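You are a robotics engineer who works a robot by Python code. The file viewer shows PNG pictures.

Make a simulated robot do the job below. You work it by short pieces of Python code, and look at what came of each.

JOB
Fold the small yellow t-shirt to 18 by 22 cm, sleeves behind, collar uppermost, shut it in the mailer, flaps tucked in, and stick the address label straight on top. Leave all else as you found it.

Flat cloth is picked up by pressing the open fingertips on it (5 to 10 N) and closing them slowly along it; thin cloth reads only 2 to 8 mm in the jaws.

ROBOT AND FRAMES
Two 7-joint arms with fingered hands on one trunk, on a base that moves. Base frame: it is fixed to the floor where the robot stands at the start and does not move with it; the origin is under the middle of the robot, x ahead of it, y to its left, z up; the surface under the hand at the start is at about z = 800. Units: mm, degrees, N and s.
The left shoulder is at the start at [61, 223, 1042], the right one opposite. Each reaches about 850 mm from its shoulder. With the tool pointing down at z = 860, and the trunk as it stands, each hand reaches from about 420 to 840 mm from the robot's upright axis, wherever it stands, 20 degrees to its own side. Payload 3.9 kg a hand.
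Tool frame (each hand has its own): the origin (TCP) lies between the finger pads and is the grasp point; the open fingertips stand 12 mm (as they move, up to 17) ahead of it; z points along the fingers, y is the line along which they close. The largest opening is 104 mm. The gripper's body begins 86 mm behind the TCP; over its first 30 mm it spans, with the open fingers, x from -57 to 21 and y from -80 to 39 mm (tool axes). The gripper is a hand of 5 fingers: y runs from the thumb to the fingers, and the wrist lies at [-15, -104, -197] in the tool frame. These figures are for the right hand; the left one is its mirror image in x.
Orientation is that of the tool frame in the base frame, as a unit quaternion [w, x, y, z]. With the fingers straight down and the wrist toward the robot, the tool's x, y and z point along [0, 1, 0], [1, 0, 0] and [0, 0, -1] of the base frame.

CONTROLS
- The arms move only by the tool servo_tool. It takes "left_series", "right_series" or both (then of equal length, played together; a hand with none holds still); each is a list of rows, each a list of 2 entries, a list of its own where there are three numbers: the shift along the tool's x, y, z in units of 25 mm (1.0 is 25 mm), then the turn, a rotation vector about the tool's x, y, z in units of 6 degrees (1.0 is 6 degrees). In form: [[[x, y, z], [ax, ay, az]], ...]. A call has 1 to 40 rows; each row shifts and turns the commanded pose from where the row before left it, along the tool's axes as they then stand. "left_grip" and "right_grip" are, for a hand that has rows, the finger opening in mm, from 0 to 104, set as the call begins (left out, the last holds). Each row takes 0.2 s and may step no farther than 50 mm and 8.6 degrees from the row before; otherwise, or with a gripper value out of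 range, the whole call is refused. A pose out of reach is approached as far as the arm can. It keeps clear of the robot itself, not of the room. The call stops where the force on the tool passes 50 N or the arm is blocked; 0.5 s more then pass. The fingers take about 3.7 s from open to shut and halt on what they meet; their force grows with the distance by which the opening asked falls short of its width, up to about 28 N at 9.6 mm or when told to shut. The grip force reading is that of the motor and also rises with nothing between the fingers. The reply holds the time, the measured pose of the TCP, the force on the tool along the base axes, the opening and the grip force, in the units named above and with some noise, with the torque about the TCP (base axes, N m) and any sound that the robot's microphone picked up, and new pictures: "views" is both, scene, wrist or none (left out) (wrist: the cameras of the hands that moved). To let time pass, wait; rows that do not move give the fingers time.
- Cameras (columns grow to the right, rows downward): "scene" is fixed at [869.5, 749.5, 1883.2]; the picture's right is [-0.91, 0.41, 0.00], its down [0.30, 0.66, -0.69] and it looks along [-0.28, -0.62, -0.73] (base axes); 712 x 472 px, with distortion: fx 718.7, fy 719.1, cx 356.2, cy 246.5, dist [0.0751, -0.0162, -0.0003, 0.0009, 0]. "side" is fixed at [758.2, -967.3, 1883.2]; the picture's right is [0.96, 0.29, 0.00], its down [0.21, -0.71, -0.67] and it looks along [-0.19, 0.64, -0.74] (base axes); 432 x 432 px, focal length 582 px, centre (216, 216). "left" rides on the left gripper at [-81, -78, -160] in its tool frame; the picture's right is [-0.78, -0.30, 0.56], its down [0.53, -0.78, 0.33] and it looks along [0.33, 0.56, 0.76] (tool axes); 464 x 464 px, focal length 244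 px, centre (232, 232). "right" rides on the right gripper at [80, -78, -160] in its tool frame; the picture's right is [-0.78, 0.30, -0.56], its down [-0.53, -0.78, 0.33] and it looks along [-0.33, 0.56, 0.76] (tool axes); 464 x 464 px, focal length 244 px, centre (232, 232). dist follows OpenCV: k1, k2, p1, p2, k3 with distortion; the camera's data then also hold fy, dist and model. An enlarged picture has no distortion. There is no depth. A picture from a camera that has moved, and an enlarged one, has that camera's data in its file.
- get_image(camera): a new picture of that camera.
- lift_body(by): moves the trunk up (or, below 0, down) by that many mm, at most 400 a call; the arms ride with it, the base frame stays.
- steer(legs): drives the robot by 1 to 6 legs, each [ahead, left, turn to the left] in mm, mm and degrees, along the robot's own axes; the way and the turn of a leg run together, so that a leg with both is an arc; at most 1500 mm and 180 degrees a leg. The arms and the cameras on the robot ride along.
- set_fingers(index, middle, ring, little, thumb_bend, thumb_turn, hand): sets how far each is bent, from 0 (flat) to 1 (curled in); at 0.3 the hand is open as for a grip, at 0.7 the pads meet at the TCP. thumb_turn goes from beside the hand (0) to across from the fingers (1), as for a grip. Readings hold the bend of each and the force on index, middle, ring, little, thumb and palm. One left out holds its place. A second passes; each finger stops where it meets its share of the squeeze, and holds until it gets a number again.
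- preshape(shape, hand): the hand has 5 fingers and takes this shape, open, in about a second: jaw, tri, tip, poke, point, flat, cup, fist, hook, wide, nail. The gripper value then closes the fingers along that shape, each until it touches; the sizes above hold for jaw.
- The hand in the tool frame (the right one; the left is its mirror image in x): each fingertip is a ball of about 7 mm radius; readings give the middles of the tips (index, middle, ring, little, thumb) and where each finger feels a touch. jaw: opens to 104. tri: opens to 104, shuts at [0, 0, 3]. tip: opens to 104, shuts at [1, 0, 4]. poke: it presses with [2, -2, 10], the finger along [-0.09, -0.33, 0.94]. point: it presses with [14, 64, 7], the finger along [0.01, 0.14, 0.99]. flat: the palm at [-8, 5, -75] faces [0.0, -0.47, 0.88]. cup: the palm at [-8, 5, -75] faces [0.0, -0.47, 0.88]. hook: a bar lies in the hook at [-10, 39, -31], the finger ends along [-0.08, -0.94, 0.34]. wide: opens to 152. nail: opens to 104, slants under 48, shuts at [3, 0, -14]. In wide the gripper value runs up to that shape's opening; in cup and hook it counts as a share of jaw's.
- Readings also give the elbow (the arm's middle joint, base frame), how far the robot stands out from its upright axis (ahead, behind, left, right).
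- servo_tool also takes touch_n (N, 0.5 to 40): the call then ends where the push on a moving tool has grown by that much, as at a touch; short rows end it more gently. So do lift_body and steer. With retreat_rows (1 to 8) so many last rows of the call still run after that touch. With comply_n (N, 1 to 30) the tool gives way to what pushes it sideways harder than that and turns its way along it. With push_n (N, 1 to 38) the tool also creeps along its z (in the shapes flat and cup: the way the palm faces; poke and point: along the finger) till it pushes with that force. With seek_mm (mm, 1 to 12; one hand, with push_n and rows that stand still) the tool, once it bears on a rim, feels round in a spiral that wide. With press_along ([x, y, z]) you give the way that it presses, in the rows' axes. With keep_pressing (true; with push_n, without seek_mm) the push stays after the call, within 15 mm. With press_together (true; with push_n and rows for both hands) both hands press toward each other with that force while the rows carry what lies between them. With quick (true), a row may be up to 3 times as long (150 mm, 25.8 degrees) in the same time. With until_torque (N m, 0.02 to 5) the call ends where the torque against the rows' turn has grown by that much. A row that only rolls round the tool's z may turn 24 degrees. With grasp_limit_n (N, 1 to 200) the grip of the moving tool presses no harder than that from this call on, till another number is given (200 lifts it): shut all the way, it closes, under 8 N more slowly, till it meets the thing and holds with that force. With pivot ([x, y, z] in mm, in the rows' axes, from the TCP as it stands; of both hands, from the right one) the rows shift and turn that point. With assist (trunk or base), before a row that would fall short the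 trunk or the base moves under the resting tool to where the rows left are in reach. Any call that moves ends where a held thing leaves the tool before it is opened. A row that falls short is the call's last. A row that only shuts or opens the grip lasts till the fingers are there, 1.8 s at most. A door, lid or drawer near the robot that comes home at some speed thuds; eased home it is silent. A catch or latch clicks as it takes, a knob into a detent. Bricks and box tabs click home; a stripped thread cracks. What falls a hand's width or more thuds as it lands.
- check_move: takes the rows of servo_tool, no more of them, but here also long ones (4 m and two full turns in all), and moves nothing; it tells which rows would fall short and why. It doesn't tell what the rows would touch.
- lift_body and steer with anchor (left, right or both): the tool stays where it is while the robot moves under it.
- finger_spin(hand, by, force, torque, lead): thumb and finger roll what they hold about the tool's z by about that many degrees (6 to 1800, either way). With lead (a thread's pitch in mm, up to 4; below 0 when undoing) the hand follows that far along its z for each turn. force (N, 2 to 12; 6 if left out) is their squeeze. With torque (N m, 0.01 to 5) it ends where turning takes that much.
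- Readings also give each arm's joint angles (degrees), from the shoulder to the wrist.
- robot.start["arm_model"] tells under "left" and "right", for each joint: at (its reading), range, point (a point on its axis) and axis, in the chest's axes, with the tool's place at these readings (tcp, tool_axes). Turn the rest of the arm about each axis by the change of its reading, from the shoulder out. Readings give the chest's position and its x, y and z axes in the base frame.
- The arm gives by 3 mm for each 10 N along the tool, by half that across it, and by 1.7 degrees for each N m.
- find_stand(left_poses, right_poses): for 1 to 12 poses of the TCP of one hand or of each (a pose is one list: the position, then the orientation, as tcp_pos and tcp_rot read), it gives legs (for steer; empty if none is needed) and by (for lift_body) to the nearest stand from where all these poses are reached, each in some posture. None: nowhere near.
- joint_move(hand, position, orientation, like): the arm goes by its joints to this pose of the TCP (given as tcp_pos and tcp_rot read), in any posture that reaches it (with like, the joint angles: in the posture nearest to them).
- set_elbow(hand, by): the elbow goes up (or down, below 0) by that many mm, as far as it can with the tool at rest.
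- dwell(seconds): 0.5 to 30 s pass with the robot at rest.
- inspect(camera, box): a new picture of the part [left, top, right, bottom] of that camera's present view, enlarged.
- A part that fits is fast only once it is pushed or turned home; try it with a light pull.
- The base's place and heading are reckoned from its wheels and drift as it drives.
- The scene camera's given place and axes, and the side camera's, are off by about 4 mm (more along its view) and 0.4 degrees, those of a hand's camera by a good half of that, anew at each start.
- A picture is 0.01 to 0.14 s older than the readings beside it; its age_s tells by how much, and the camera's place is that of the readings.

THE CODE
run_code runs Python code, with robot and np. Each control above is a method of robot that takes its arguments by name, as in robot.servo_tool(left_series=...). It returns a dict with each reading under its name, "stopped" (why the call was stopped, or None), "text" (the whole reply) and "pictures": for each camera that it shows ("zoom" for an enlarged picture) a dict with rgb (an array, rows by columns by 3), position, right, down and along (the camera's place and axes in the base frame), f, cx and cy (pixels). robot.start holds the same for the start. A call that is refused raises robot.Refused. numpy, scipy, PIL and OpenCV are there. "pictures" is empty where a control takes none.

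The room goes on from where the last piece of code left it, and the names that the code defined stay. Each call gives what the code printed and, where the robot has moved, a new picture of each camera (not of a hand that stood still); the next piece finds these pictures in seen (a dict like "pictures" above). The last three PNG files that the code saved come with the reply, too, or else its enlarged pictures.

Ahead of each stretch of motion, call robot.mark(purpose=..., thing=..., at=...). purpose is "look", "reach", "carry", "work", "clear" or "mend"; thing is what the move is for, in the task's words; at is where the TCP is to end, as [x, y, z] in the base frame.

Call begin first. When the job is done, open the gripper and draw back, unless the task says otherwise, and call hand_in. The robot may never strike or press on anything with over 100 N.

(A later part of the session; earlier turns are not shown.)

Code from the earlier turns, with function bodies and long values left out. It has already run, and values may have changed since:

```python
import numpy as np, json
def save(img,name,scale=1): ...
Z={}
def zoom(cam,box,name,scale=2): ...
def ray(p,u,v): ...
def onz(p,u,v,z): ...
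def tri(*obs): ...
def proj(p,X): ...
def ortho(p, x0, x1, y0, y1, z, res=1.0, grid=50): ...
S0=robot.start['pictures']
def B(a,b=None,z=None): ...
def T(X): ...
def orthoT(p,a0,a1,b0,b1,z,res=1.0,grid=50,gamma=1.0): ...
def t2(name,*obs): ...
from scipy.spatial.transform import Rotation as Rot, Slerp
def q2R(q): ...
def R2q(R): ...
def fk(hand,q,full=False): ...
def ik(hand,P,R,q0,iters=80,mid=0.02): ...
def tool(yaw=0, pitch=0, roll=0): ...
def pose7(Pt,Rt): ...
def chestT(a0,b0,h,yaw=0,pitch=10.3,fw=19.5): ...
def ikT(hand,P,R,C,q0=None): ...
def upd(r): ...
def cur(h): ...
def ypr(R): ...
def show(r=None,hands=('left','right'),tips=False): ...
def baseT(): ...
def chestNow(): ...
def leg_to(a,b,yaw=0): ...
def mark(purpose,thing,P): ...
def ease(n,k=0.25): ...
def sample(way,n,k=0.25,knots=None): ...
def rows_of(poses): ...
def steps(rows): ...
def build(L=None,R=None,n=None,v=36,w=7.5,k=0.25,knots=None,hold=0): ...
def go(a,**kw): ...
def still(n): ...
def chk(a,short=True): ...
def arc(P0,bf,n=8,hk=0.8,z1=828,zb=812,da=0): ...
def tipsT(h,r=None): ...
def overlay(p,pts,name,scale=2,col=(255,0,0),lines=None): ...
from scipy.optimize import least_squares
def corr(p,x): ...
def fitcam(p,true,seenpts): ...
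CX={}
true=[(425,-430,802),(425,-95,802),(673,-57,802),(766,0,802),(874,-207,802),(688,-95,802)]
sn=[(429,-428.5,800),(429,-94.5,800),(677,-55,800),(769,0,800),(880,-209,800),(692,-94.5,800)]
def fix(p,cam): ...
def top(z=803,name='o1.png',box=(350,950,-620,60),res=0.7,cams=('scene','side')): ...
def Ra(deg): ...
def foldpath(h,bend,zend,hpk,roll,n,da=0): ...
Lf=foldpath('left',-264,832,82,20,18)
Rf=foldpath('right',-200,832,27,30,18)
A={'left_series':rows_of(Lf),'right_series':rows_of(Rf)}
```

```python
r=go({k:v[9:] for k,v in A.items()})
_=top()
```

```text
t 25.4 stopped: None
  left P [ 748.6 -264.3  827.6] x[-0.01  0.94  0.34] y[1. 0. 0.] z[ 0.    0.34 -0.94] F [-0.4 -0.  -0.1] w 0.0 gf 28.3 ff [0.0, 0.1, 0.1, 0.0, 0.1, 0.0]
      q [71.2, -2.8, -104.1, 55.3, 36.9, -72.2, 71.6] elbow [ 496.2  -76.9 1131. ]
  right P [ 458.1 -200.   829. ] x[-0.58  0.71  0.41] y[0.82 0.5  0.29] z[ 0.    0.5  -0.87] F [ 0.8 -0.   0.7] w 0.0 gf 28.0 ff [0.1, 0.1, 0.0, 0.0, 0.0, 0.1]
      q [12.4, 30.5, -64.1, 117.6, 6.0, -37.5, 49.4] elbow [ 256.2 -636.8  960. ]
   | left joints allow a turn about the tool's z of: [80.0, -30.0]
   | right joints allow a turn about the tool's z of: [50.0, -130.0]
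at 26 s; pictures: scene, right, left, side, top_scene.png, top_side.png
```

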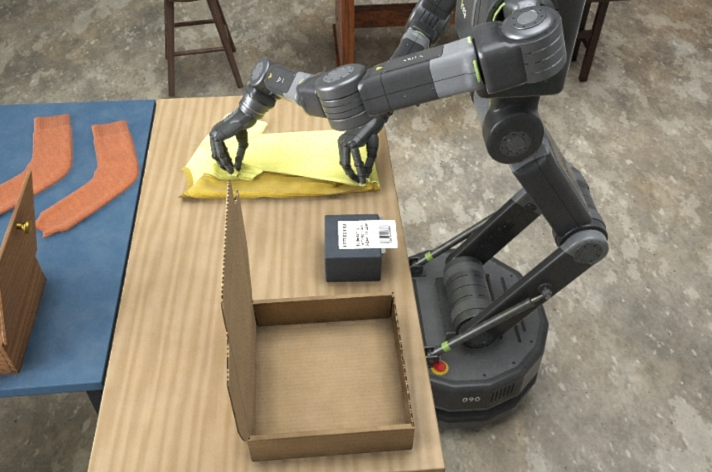

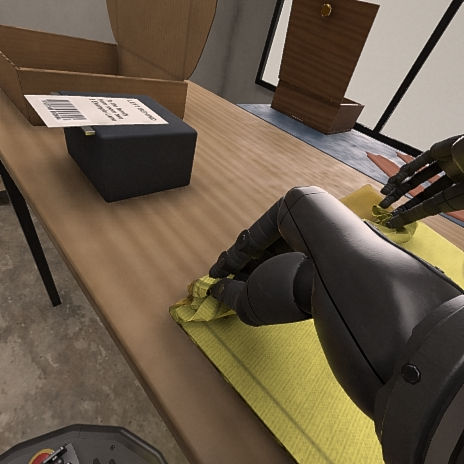

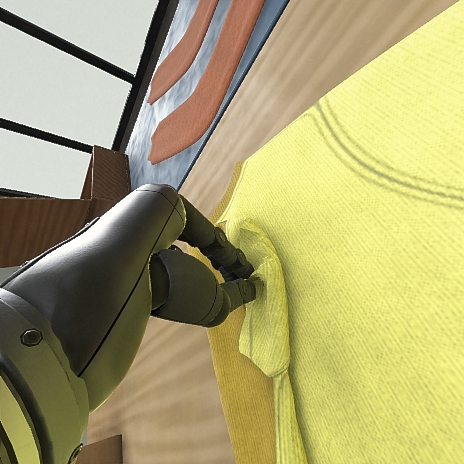

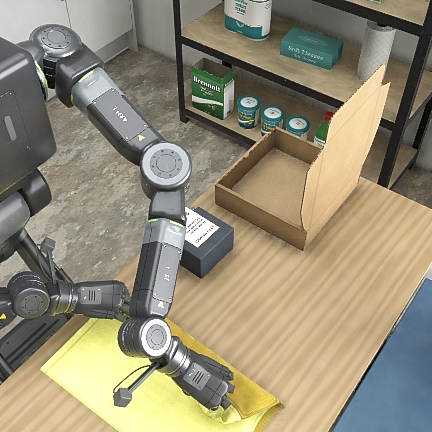

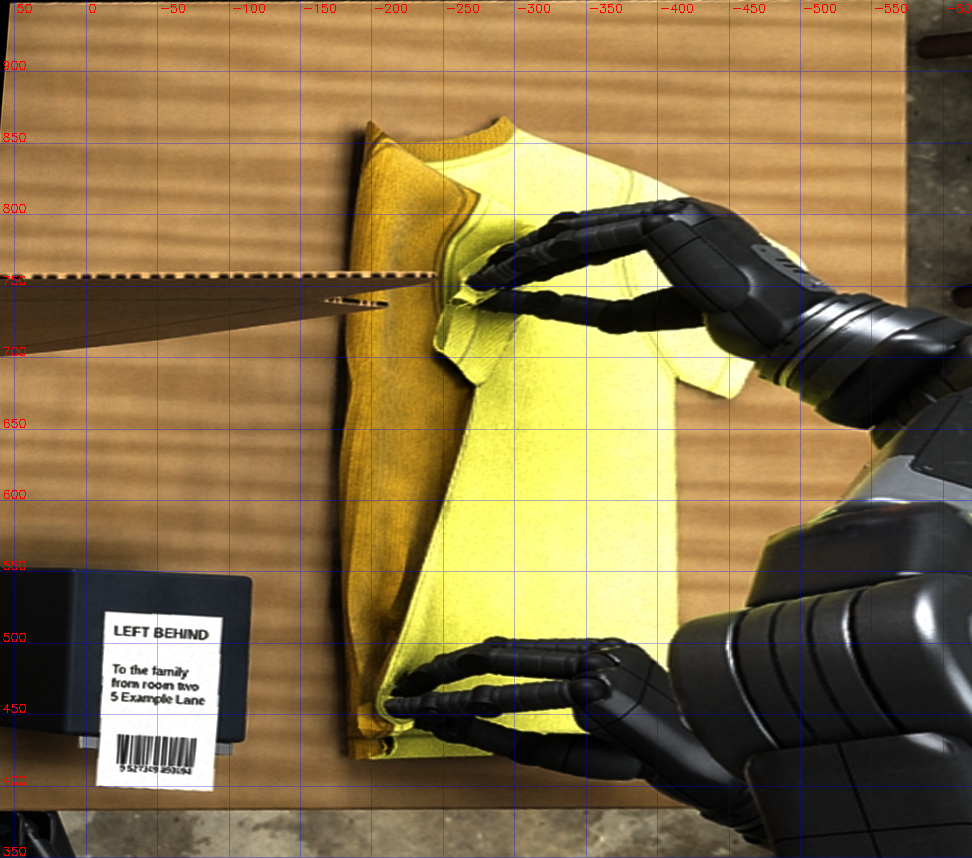

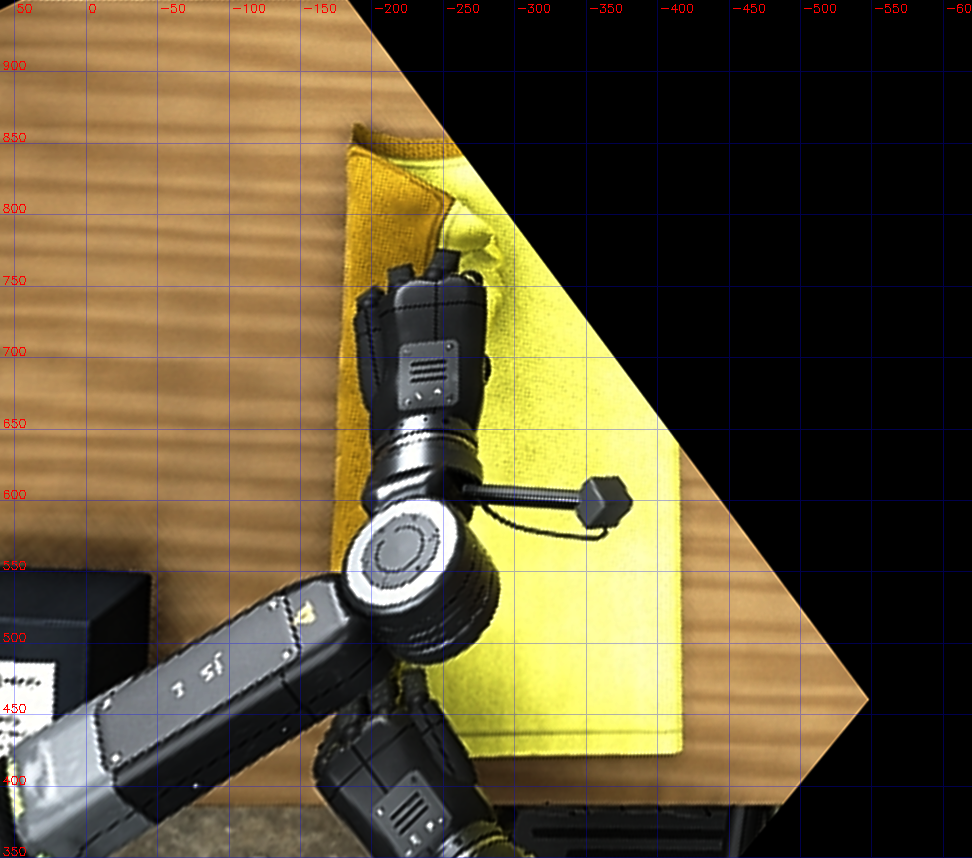

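```python
RL=cur('left')[1];RR=cur('right')[1]
A=build(L=[([748,-238,858],Ra(5)@RL),([748,-214,850],Ra(10)@RL)],R=[([458,-191,836],Ra(3)@RR),([458,-182,832],Ra(6)@RR)],n=7,knots=[0,1,1.7])
chk(A)
mark('work','small yellow t-shirt',[748,-214,850])
r=go(A)
_=top()
```

```text
{'left_series': (7, array([13.4,  2.2])), 'right_series': (7, array([4.1, 1.3]))} every row is in reach
t 27.5 stopped: None
  left P [ 747.9 -213.1  849.8] x[-0.    0.87  0.5 ] y[1. 0. 0.] z[-0.    0.5  -0.87] F [-0.1 -0.3  0. ] w 0.0 gf 28.0 ff [0.0, 0.0, 0.1, 0.0, 0.0, 0.0]
      q [72.2, 1.2, -103.0, 60.8, 33.4, -81.3, 65.9] elbow [ 499.4  -53.4 1136. ]
  right P [ 457.4 -181.6  832.5] x[-0.58  0.66  0.48] y[0.82 0.46 0.34] z[ 0.01  0.59 -0.81] F [ 0.4 -0.2  0.6] w 0.0 gf 28.3 ff [0.0, 0.0, 0.0, 0.0, 0.0, 0.0]
      q [10.5, 28.9, -63.1, 114.8, 5.6, -30.2, 50.4] elbow [ 246.8 -628.5  953. ]
   | left joints allow a turn about the tool's z of: [90.0, -40.0]
   | right joints allow a turn about the tool's z of: [50.0, -150.0]
at 28 s; pictures: scene, right, left, side, top_scene.png, top_side.png
```

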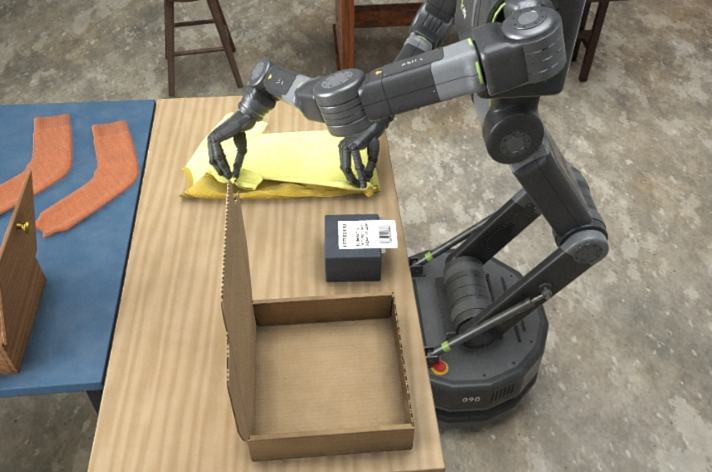

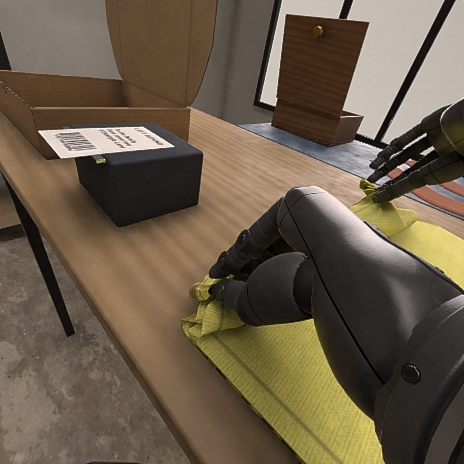

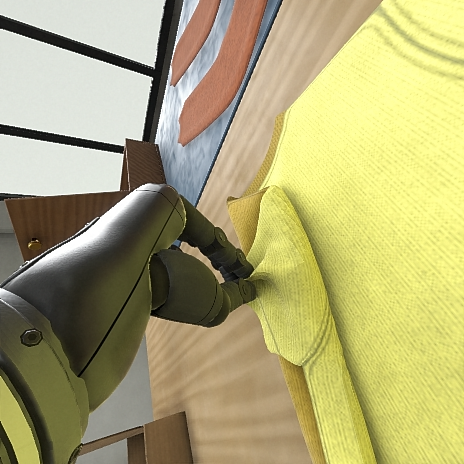

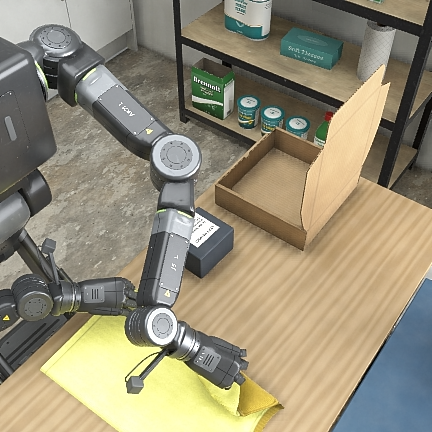

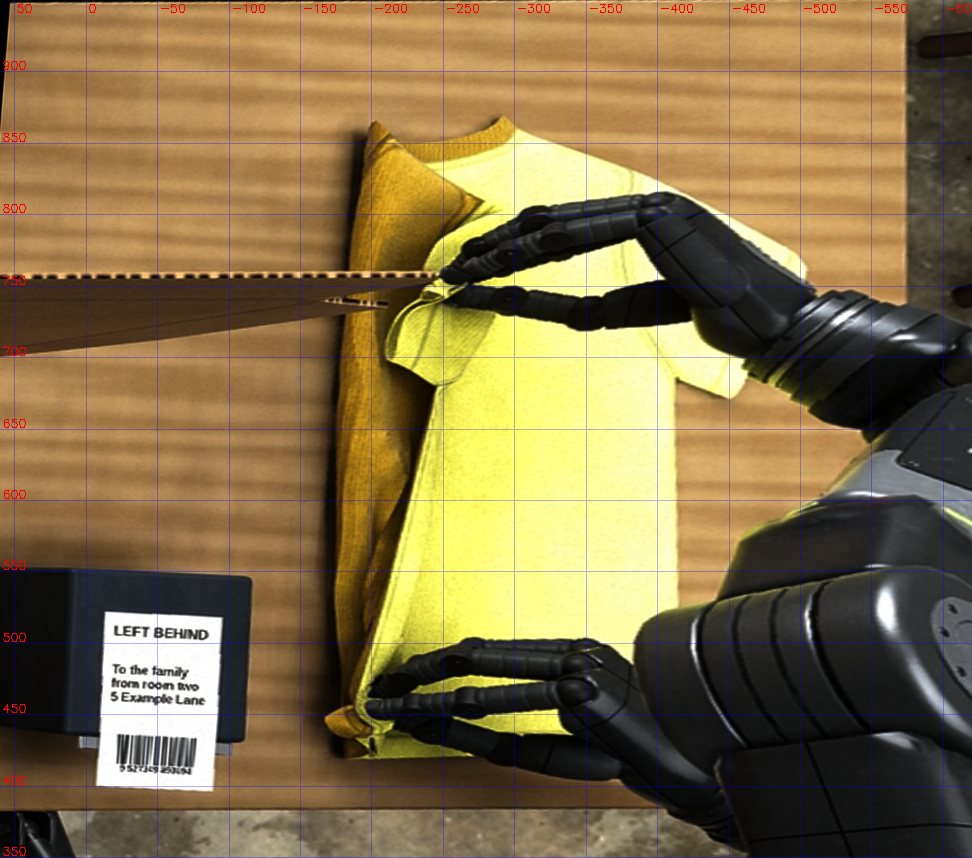

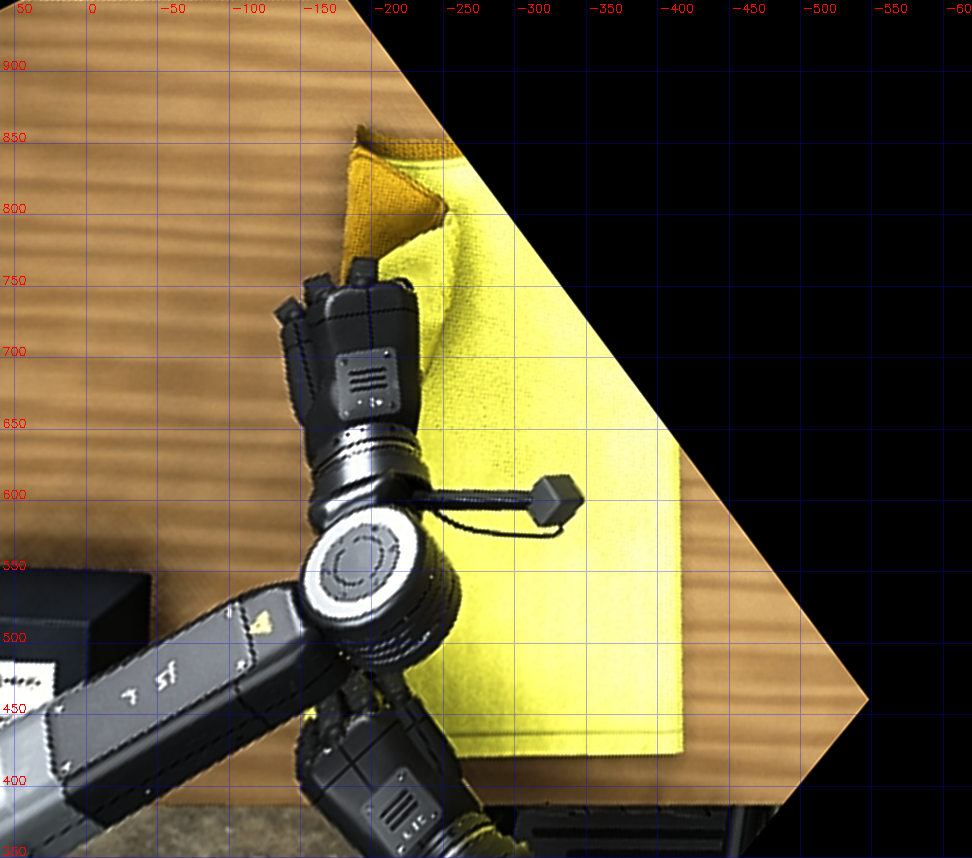

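```python
print([T(onz(fix(S0['scene'],'scene'),u,v,805)) for u,v in [(185,209),(230,209),(270,206),(370,196)]])
RL=cur('left')[1];RR=cur('right')[1]
A=build(L=[([748,-190,890],RL),([748,-150,905],RL)],R=[([458,-168,847],RR),([458,-150,852],RR)],n=8,knots=[0,1,1.8])
chk(A)
mark('mend','small yellow t-shirt',[748,-150,905])
r=go(A)
_=top()
```

```text
[array([ 847.7, -157.1,  805. ]), array([ 750.8, -149.6,  805. ]), array([ 664.3, -152.4,  805. ]), array([ 443.6, -167.3,  805. ])]
{'left_series': (8, array([15.1,  0. ])), 'right_series': (8, array([6.6, 0. ]))} every row is in reach
t 30.1 stopped: None
  left P [ 748.5 -150.2  905.3] x[-0.    0.87  0.5 ] y[1. 0. 0.] z[-0.    0.5  -0.87] F [-0.2 -0.2 -0.1] w 0.0 gf 27.4 ff [0.0, 0.0, 0.0, 0.1, 0.0, 0.1]
      q [78.3, 14.0, -101.1, 76.8, 35.7, -85.3, 64.2] elbow [ 505.    18.9 1171. ]
  right P [ 458.3 -149.3  851.3] x[-0.58  0.66  0.48] y[0.82 0.47 0.34] z[ 0.    0.59 -0.81] F [ 0.1 -0.3  0.3] w 0.0 gf 28.2 ff [0.0, 0.0, 0.1, 0.0, 0.0, 0.0]
      q [12.4, 23.6, -64.4, 115.2, 3.9, -36.1, 51.3] elbow [ 259.  -600.6  943. ]
   | left joints allow a turn about the tool's z of: [100.0, -70.0]
   | right joints allow a turn about the tool's z of: [40.0, -210.0]
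at 30 s; pictures: scene, right, left, side, top_scene.png, top_side.png
```

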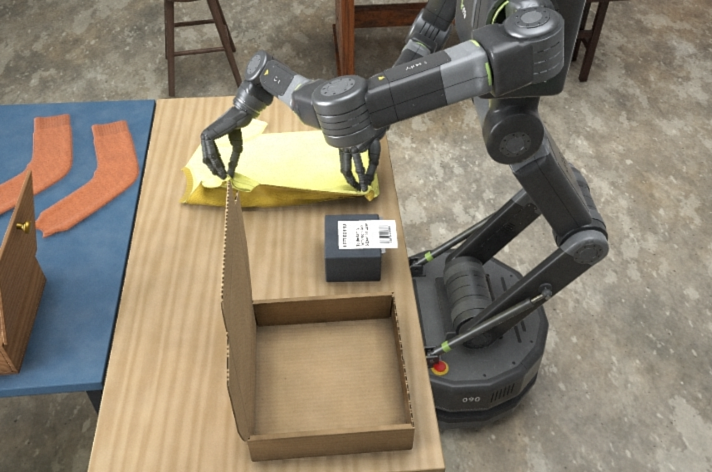

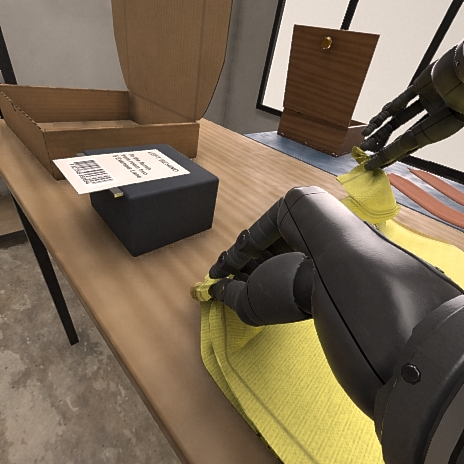

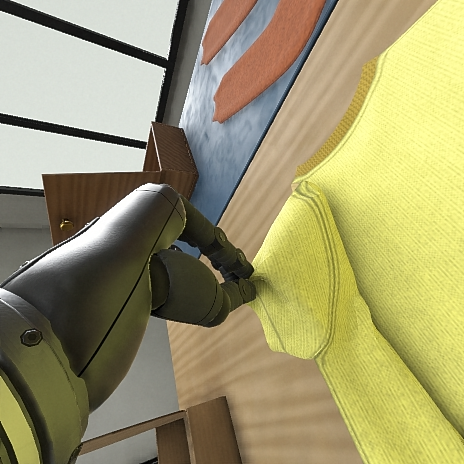

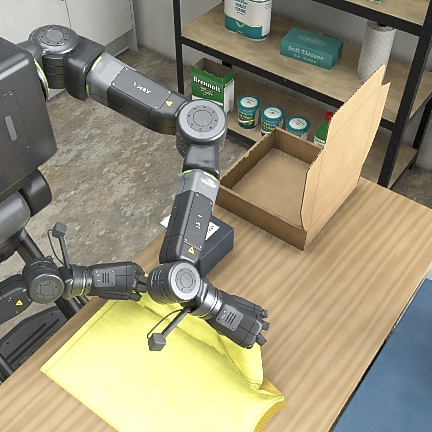

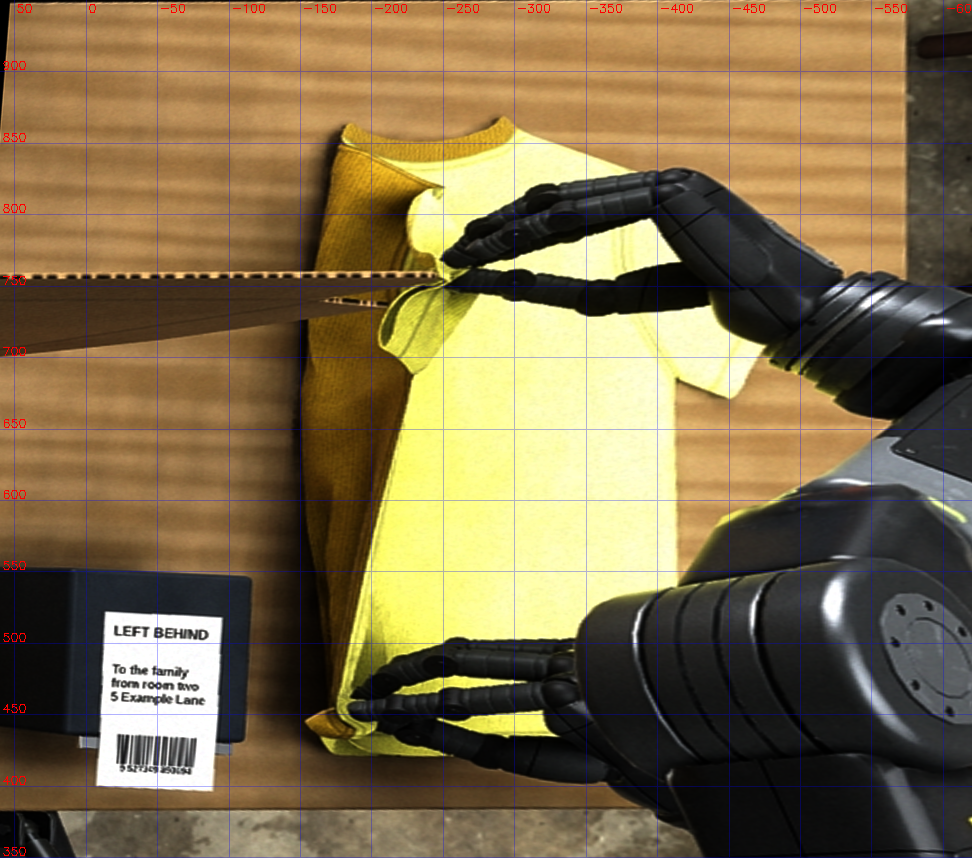

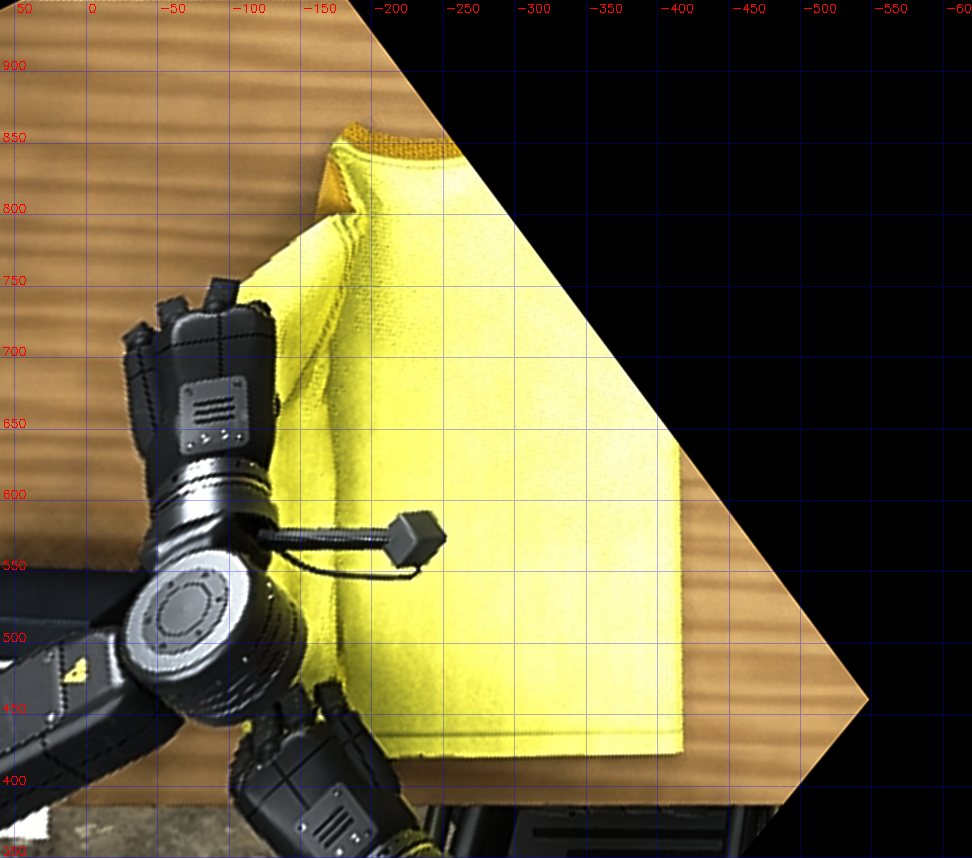

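```python
RL=cur('left')[1];RR=cur('right')[1]
A=build(L=[([758,-188,880],Ra(7)@RL),([764,-212,846],Ra(12)@RL)],R=[([462,-163,844],RR),([465,-172,833],Ra(2)@RR)],n=9,knots=[0,1,1.9])
chk(A)
mark('work','small yellow t-shirt',[764,-212,846])
r=go(A)
_=top()
```

```text
{'left_series': (9, array([12.5,  1.9])), 'right_series': (9, array([4.3, 0.6]))} every row is in reach
t 32.5 stopped: None
  left P [ 763.5 -213.1  846.3] x[-0.01  0.75  0.67] y[1.   0.01 0.01] z[ 0.    0.67 -0.75] F [-0.4 -0.1  0.1] w 0.0 gf 27.9 ff [0.1, 0.0, 0.0, 0.0, 0.1, 0.0]
      q [67.0, -8.9, -99.0, 42.4, 24.1, -83.7, 54.7] elbow [ 482.3 -111.8 1112. ]
  right P [ 465.2 -173.2  833.9] x[-0.58  0.65  0.5 ] y[0.82 0.45 0.36] z[ 0.    0.61 -0.79] F [0.4 0.  0.7] w 0.0 gf 28.5 ff [0.0, 0.0, 0.1, 0.1, 0.0, 0.0]
      q [11.7, 27.8, -63.6, 112.9, 5.9, -28.0, 51.4] elbow [ 254.6 -623.5  951. ]
   | left joints allow a turn about the tool's z of: [70.0, -20.0]
   | right joints allow a turn about the tool's z of: [50.0, -120.0]
at 33 s; pictures: scene, right, left, side, top_scene.png, top_side.png
```

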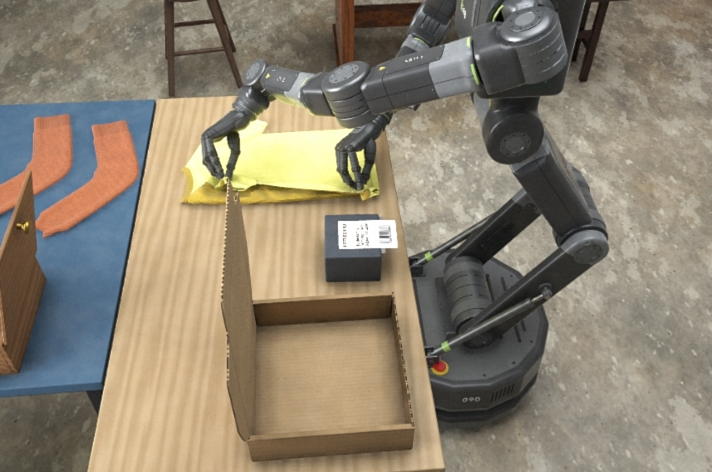

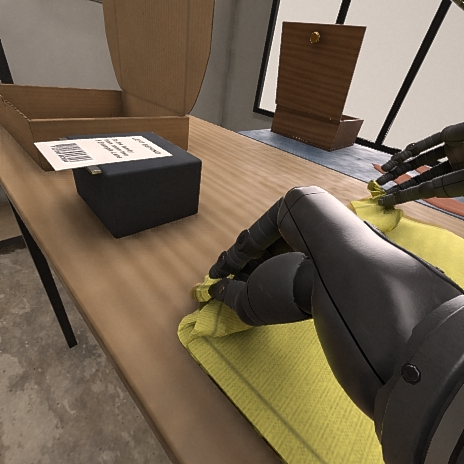

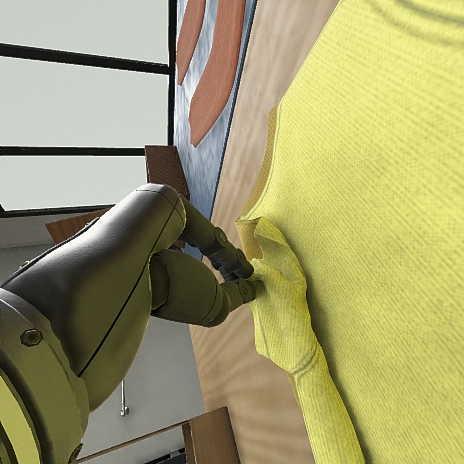

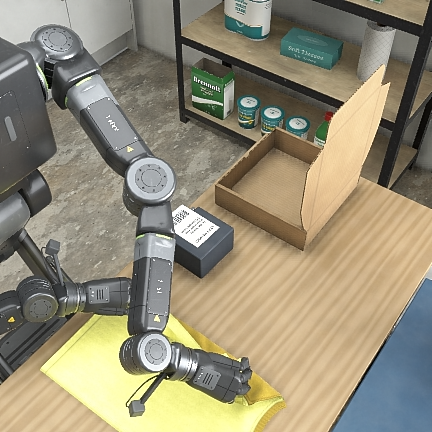

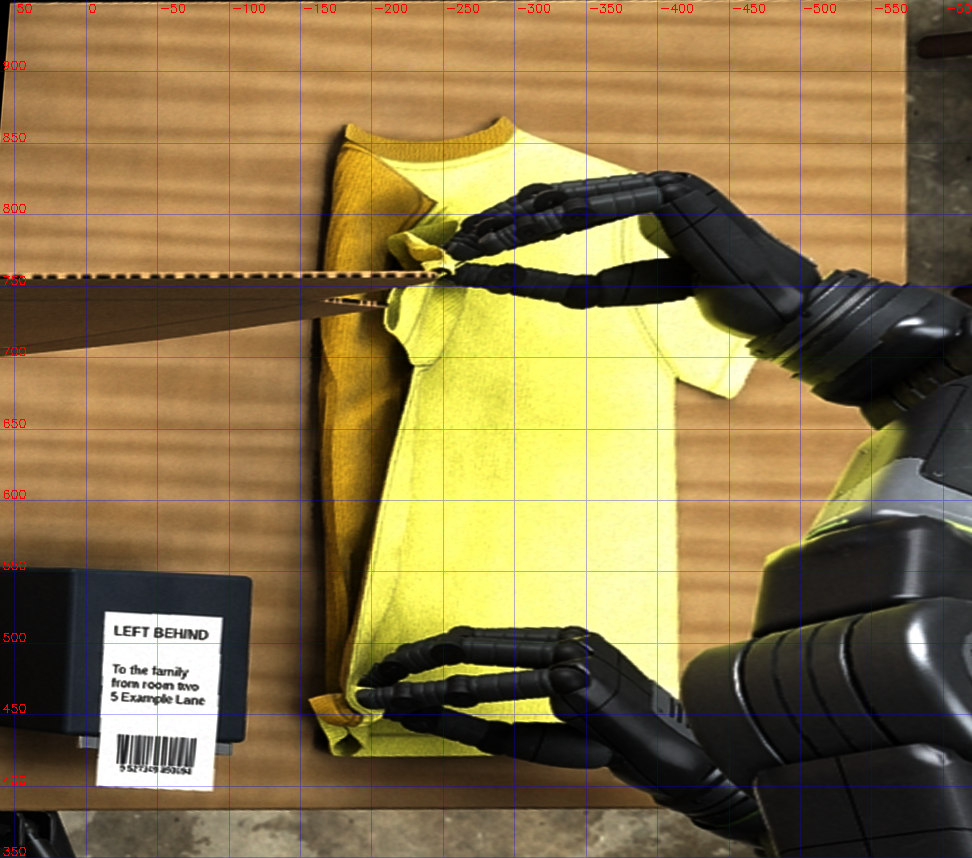

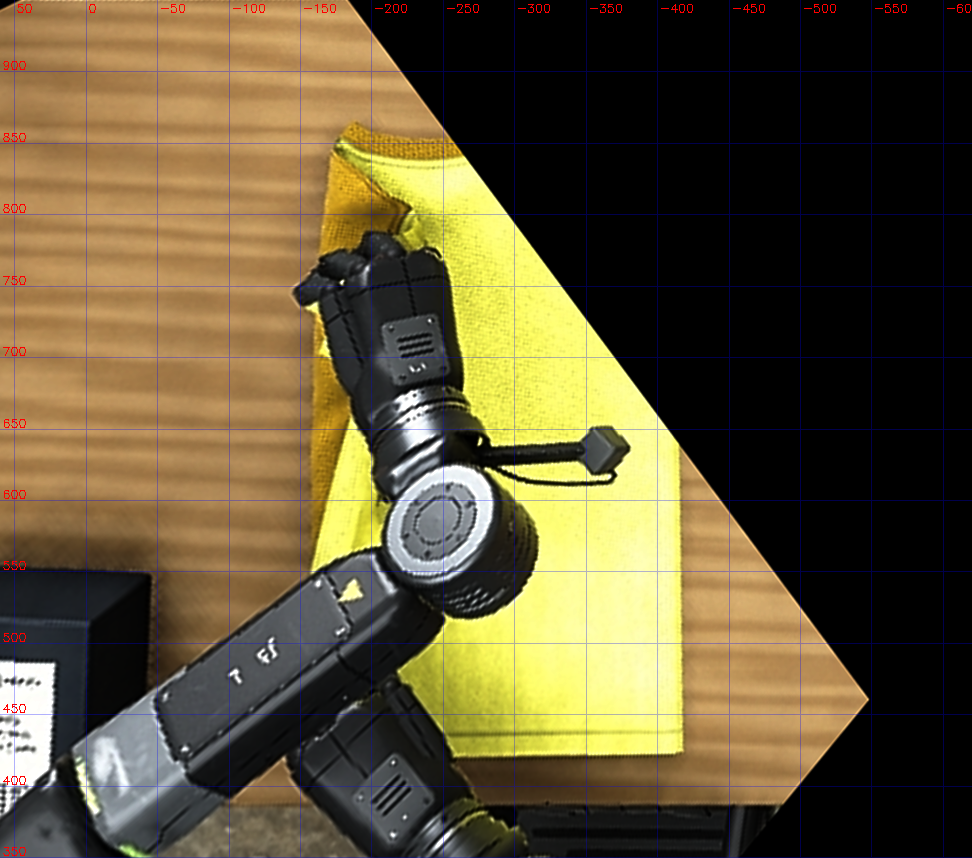

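```python
RL=cur('left')[1];RR=cur('right')[1]
A=build(L=[([764,-216,842],RL)],R=[([462,-194,834],RR)],n=3,k=0)
r=go(A)
mark('clear','small yellow t-shirt',[745,-235,915])
A=build(L=[([762,-228,862],RL),([735,-235,915],Ra(-22)@RL)],R=[([460,-212,852],RR),([480,-262,905],Ra(-20)@RR)],n=7,knots=[0,1,2.2])
A={k:still(4)+v for k,v in A.items()}
chk(A)
r=go(A,left_grip=48,right_grip=48)
_=top()
```

```text
t 34.3 stopped: None
  left P [ 764.6 -215.1  842.2] x[-0.01  0.74  0.67] y[1.   0.   0.01] z[ 0.    0.67 -0.74] F [-0.6 -0.1 -0.1] w 0.0 gf 27.2 ff [0.1, 0.1, 0.0, 0.0, 0.0, 0.1]
      q [65.0, -9.8, -95.3, 40.0, 19.9, -83.1, 53.1] elbow [ 476.8 -117.  1105. ]
  right P [ 462.  -194.3  833.9] x[-0.58  0.65  0.5 ] y[0.82 0.45 0.36] z[ 0.    0.61 -0.79] F [0.7 0.1 0.9] w 0.0 gf 28.1 ff [0.0, 0.0, 0.0, 0.0, 0.0, 0.1]
      q [11.0, 31.6, -63.0, 114.6, 6.9, -26.1, 51.5] elbow [ 248.8 -642.8  961. ]
   | left joints allow a turn about the tool's z of: [70.0, -10.0]
   | right joints allow a turn about the tool's z of: [50.0, -130.0]
{'left_series': (11, array([20.5,  7.3])), 'right_series': (11, array([25.8,  6.7]))} every row is in reach
t 37.9 stopped: None
  left P [ 735.3 -235.1  914.3] x[-0.01  0.94  0.33] y[1.   0.01 0.01] z[ 0.    0.33 -0.94] F [ 0.1 -0.3 -0.1] w 48.1 gf 0.0 ff [0.1, 0.0, 0.0, 0.0, 0.0, 0.1]
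      q [68.6, 7.8, -83.3, 75.4, 26.8, -89.4, 62.1] elbow [ 494.6  -16.9 1124. ]
  right P [ 480.3 -261.9  904.6] x[-0.58  0.78  0.25] y[0.82 0.55 0.18] z[-0.    0.31 -0.95] F [ 0.1 -0.3  0.2] w 48.3 gf 0.1 ff [0.0, 0.1, 0.0, 0.1, 0.0, 0.1]
      q [27.6, 38.2, -64.0, 132.4, 19.9, -60.6, 48.8] elbow [ 317.1 -675.3 1008. ]
   | left joints allow a turn about the tool's z of: [110.0, -60.0]
   | right joints allow a turn about the tool's z of: [70.0, -120.0]
at 38 s; pictures: scene, right, left, side, top_scene.png, top_side.png
```

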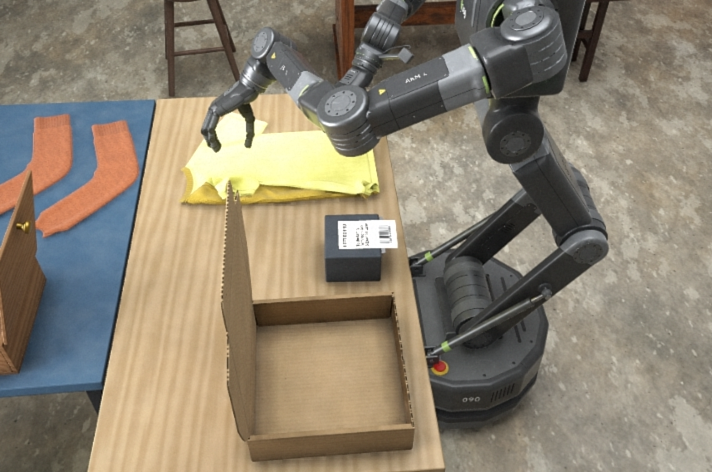

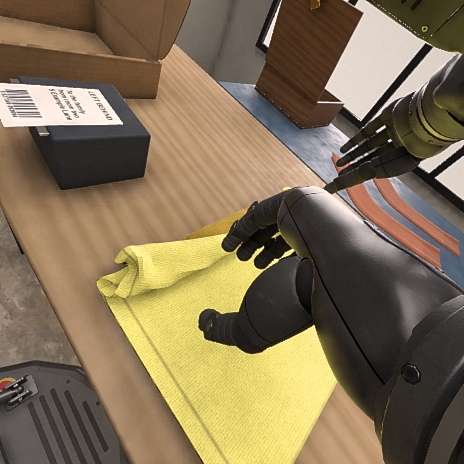

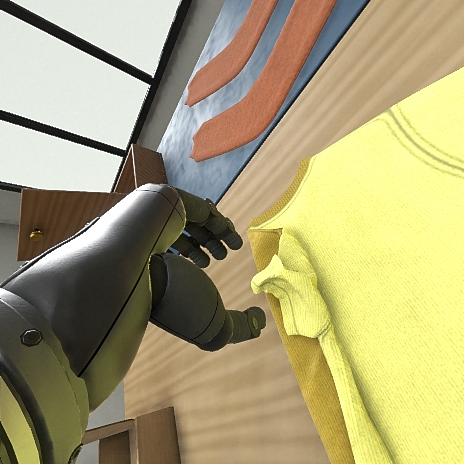

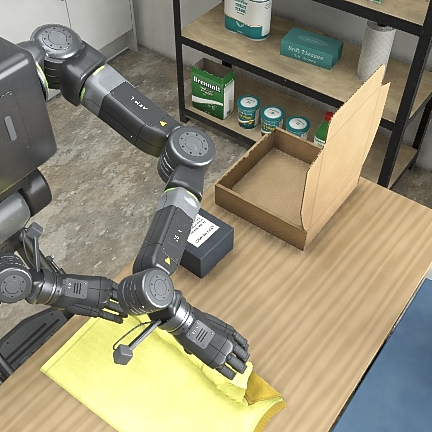

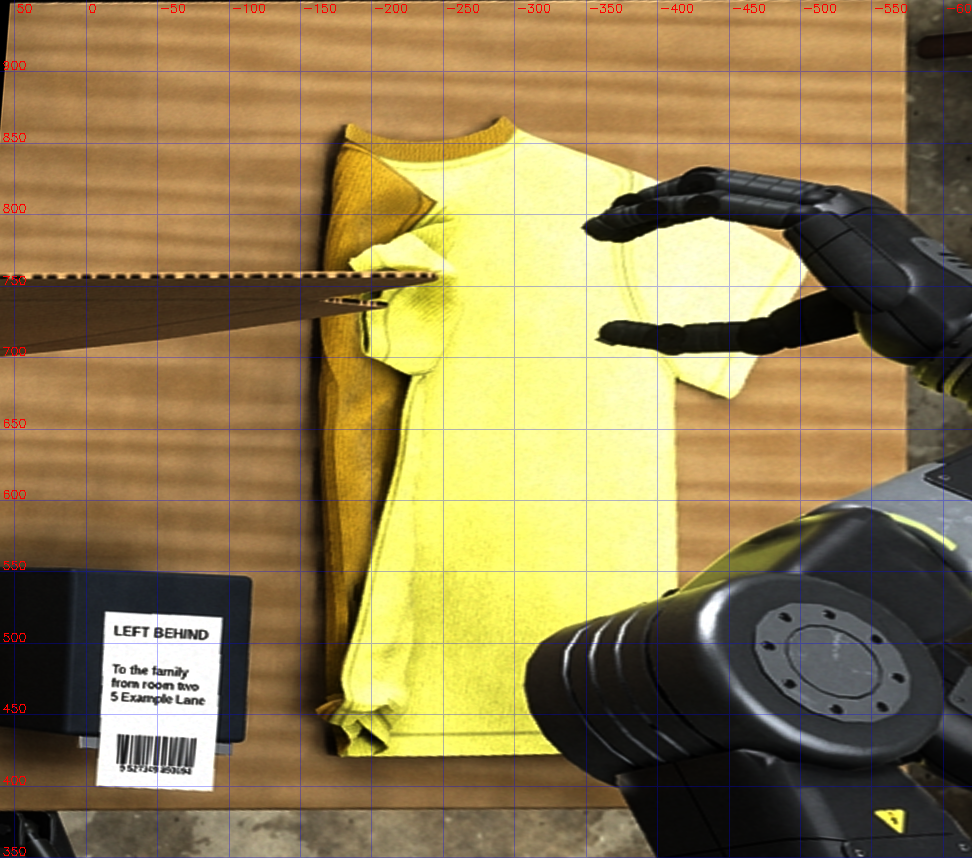

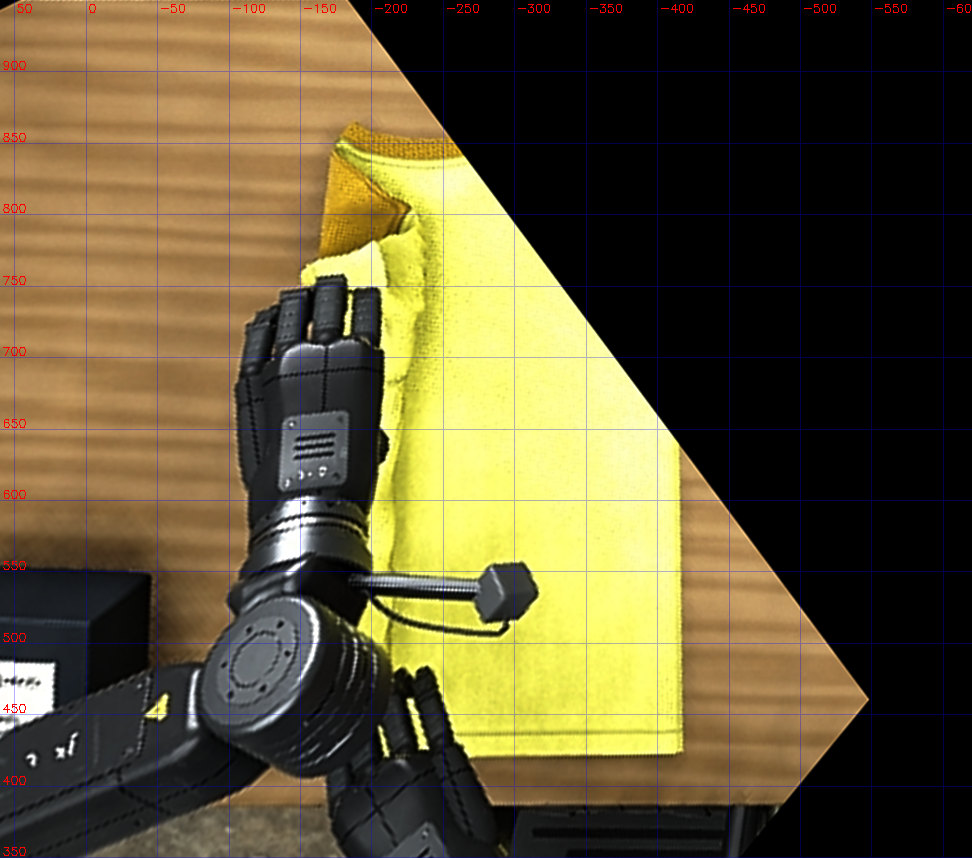

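```python
zoom('left',[220,200,400,380],'zl',2); zoom('right',[80,190,260,370],'zr',2); zoom('scene',[170,140,400,220],'zs',2)
```

```text
at 38 s; pictures: zl.png, zr.png, zs.png
```

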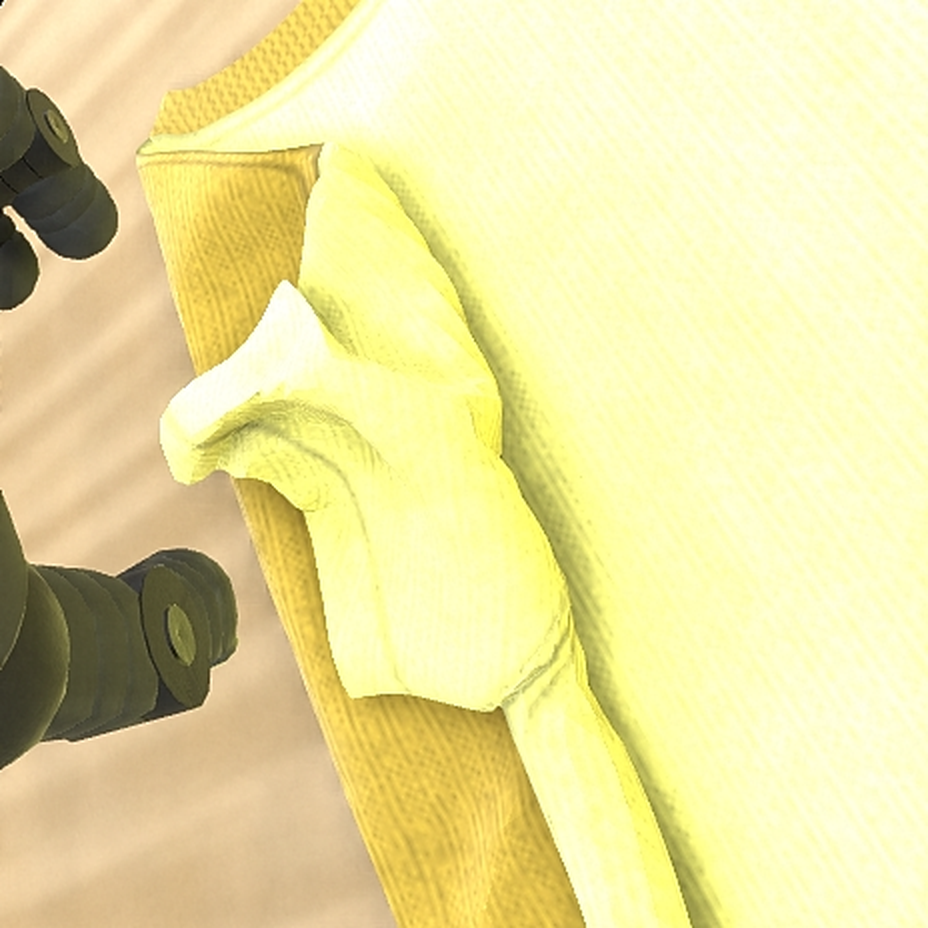

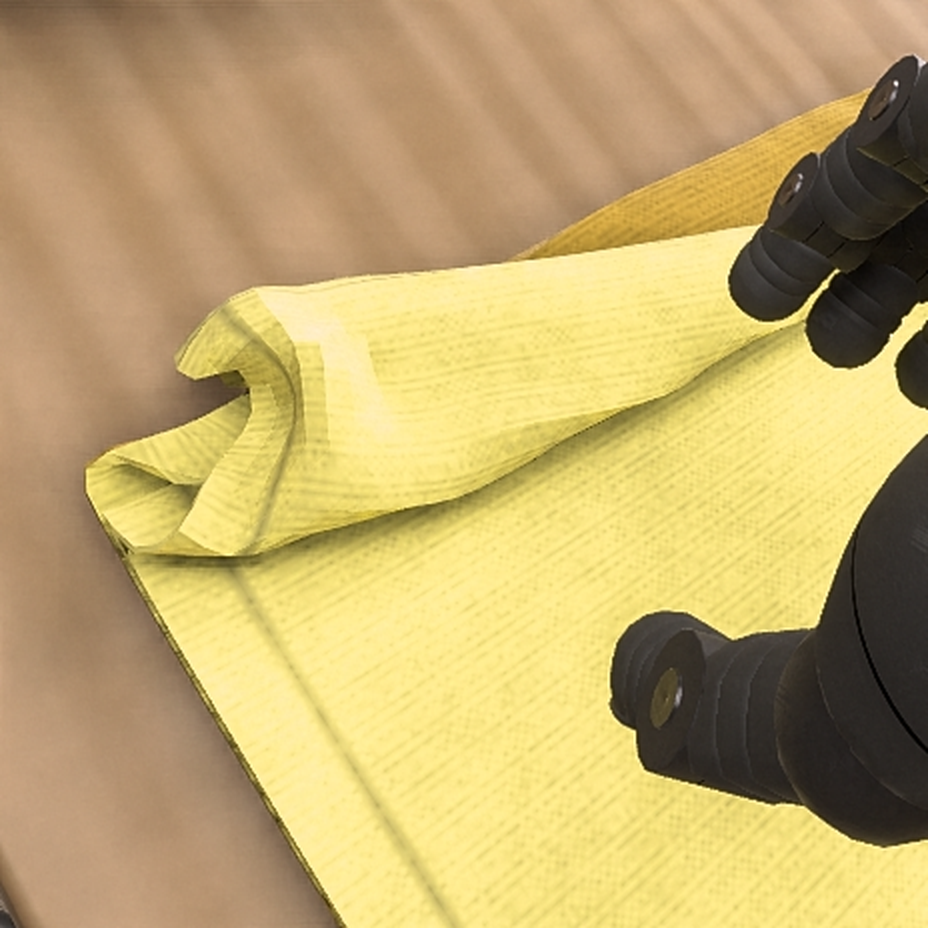

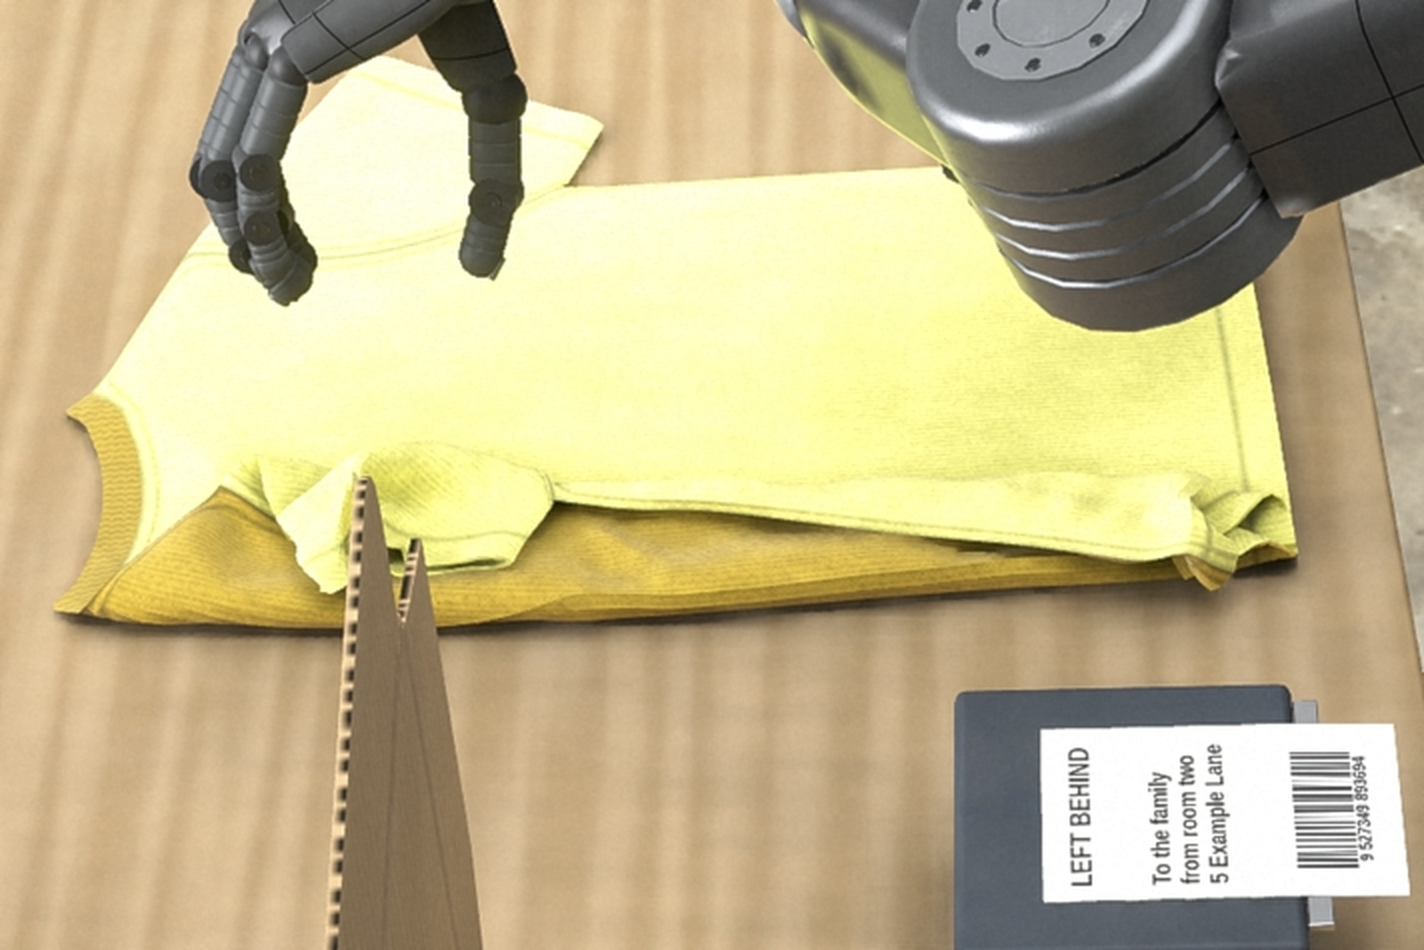

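```python
zl,zr,zs=Z['zl'],Z['zr'],fix(Z['zs'],'scene')
t2('shoulder pt',(zl,325/2,146/2),(zs,220/2,488/2))
t2('armpit',(zl,502/2,708/2),(zs,552/2,502/2))
t2('cuff low corner',(zl,352/2,697/2),(zs,512/2,568/2))
t2('sleeve tip',(zl,170/2,440/2),(zs,328/2,592/2))
t2('sleeve peak',(zl,287/2,282/2),(zs,276/2,515/2))
t2('fold at neck',(zl,140/2,155/2),(zs,85/2,612/2))
t2('collar tip',(zl,165/2,92/2),(zs,55/2,610/2))
t2('hem corner tip',(zr,177/2,364/2),(zs,1214/2,589/2))
t2('hem fold',(zr,88/2,468/2),(zs,1293/2,548/2))
t2('hem edge top',(zr,255/2,289/2),(zs,1190/2,556/2))
t2('hem apex',(zr,183/2,538/2),(zs,1260/2,495/2))
```

```text
shoulder pt T [ 806.8 -232.6  813.1] err [0.2, 0.2]
armpit T [ 686.  -212.1  816. ] err [0.8, 0.8]
cuff low corner T [ 699.9 -178.6  815.6] err [0.5, 0.5]
sleeve tip T [ 765.3 -163.3  823.8] err [2.1, 2.1]
sleeve peak T [ 783.9 -210.   818.2] err [0.9, 0.9]
fold at neck T [ 850.7 -175.5  808. ] err [0.6, 0.6]
collar tip T [ 864.8 -186.9  800.3] err [0.8, 0.8]
hem corner tip T [ 449.  -159.6  803.5] err [3.7, 3.7]
hem fold T [ 421.5 -175.2  807.8] err [1.4, 1.4]
hem edge top T [ 461.2 -158.9  821.9] err [0.2, 0.2]
hem apex T [ 429.9 -198.9  812.4] err [2.8, 2.8]
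at 38 s; pictures: none, as the robot has not moved
```

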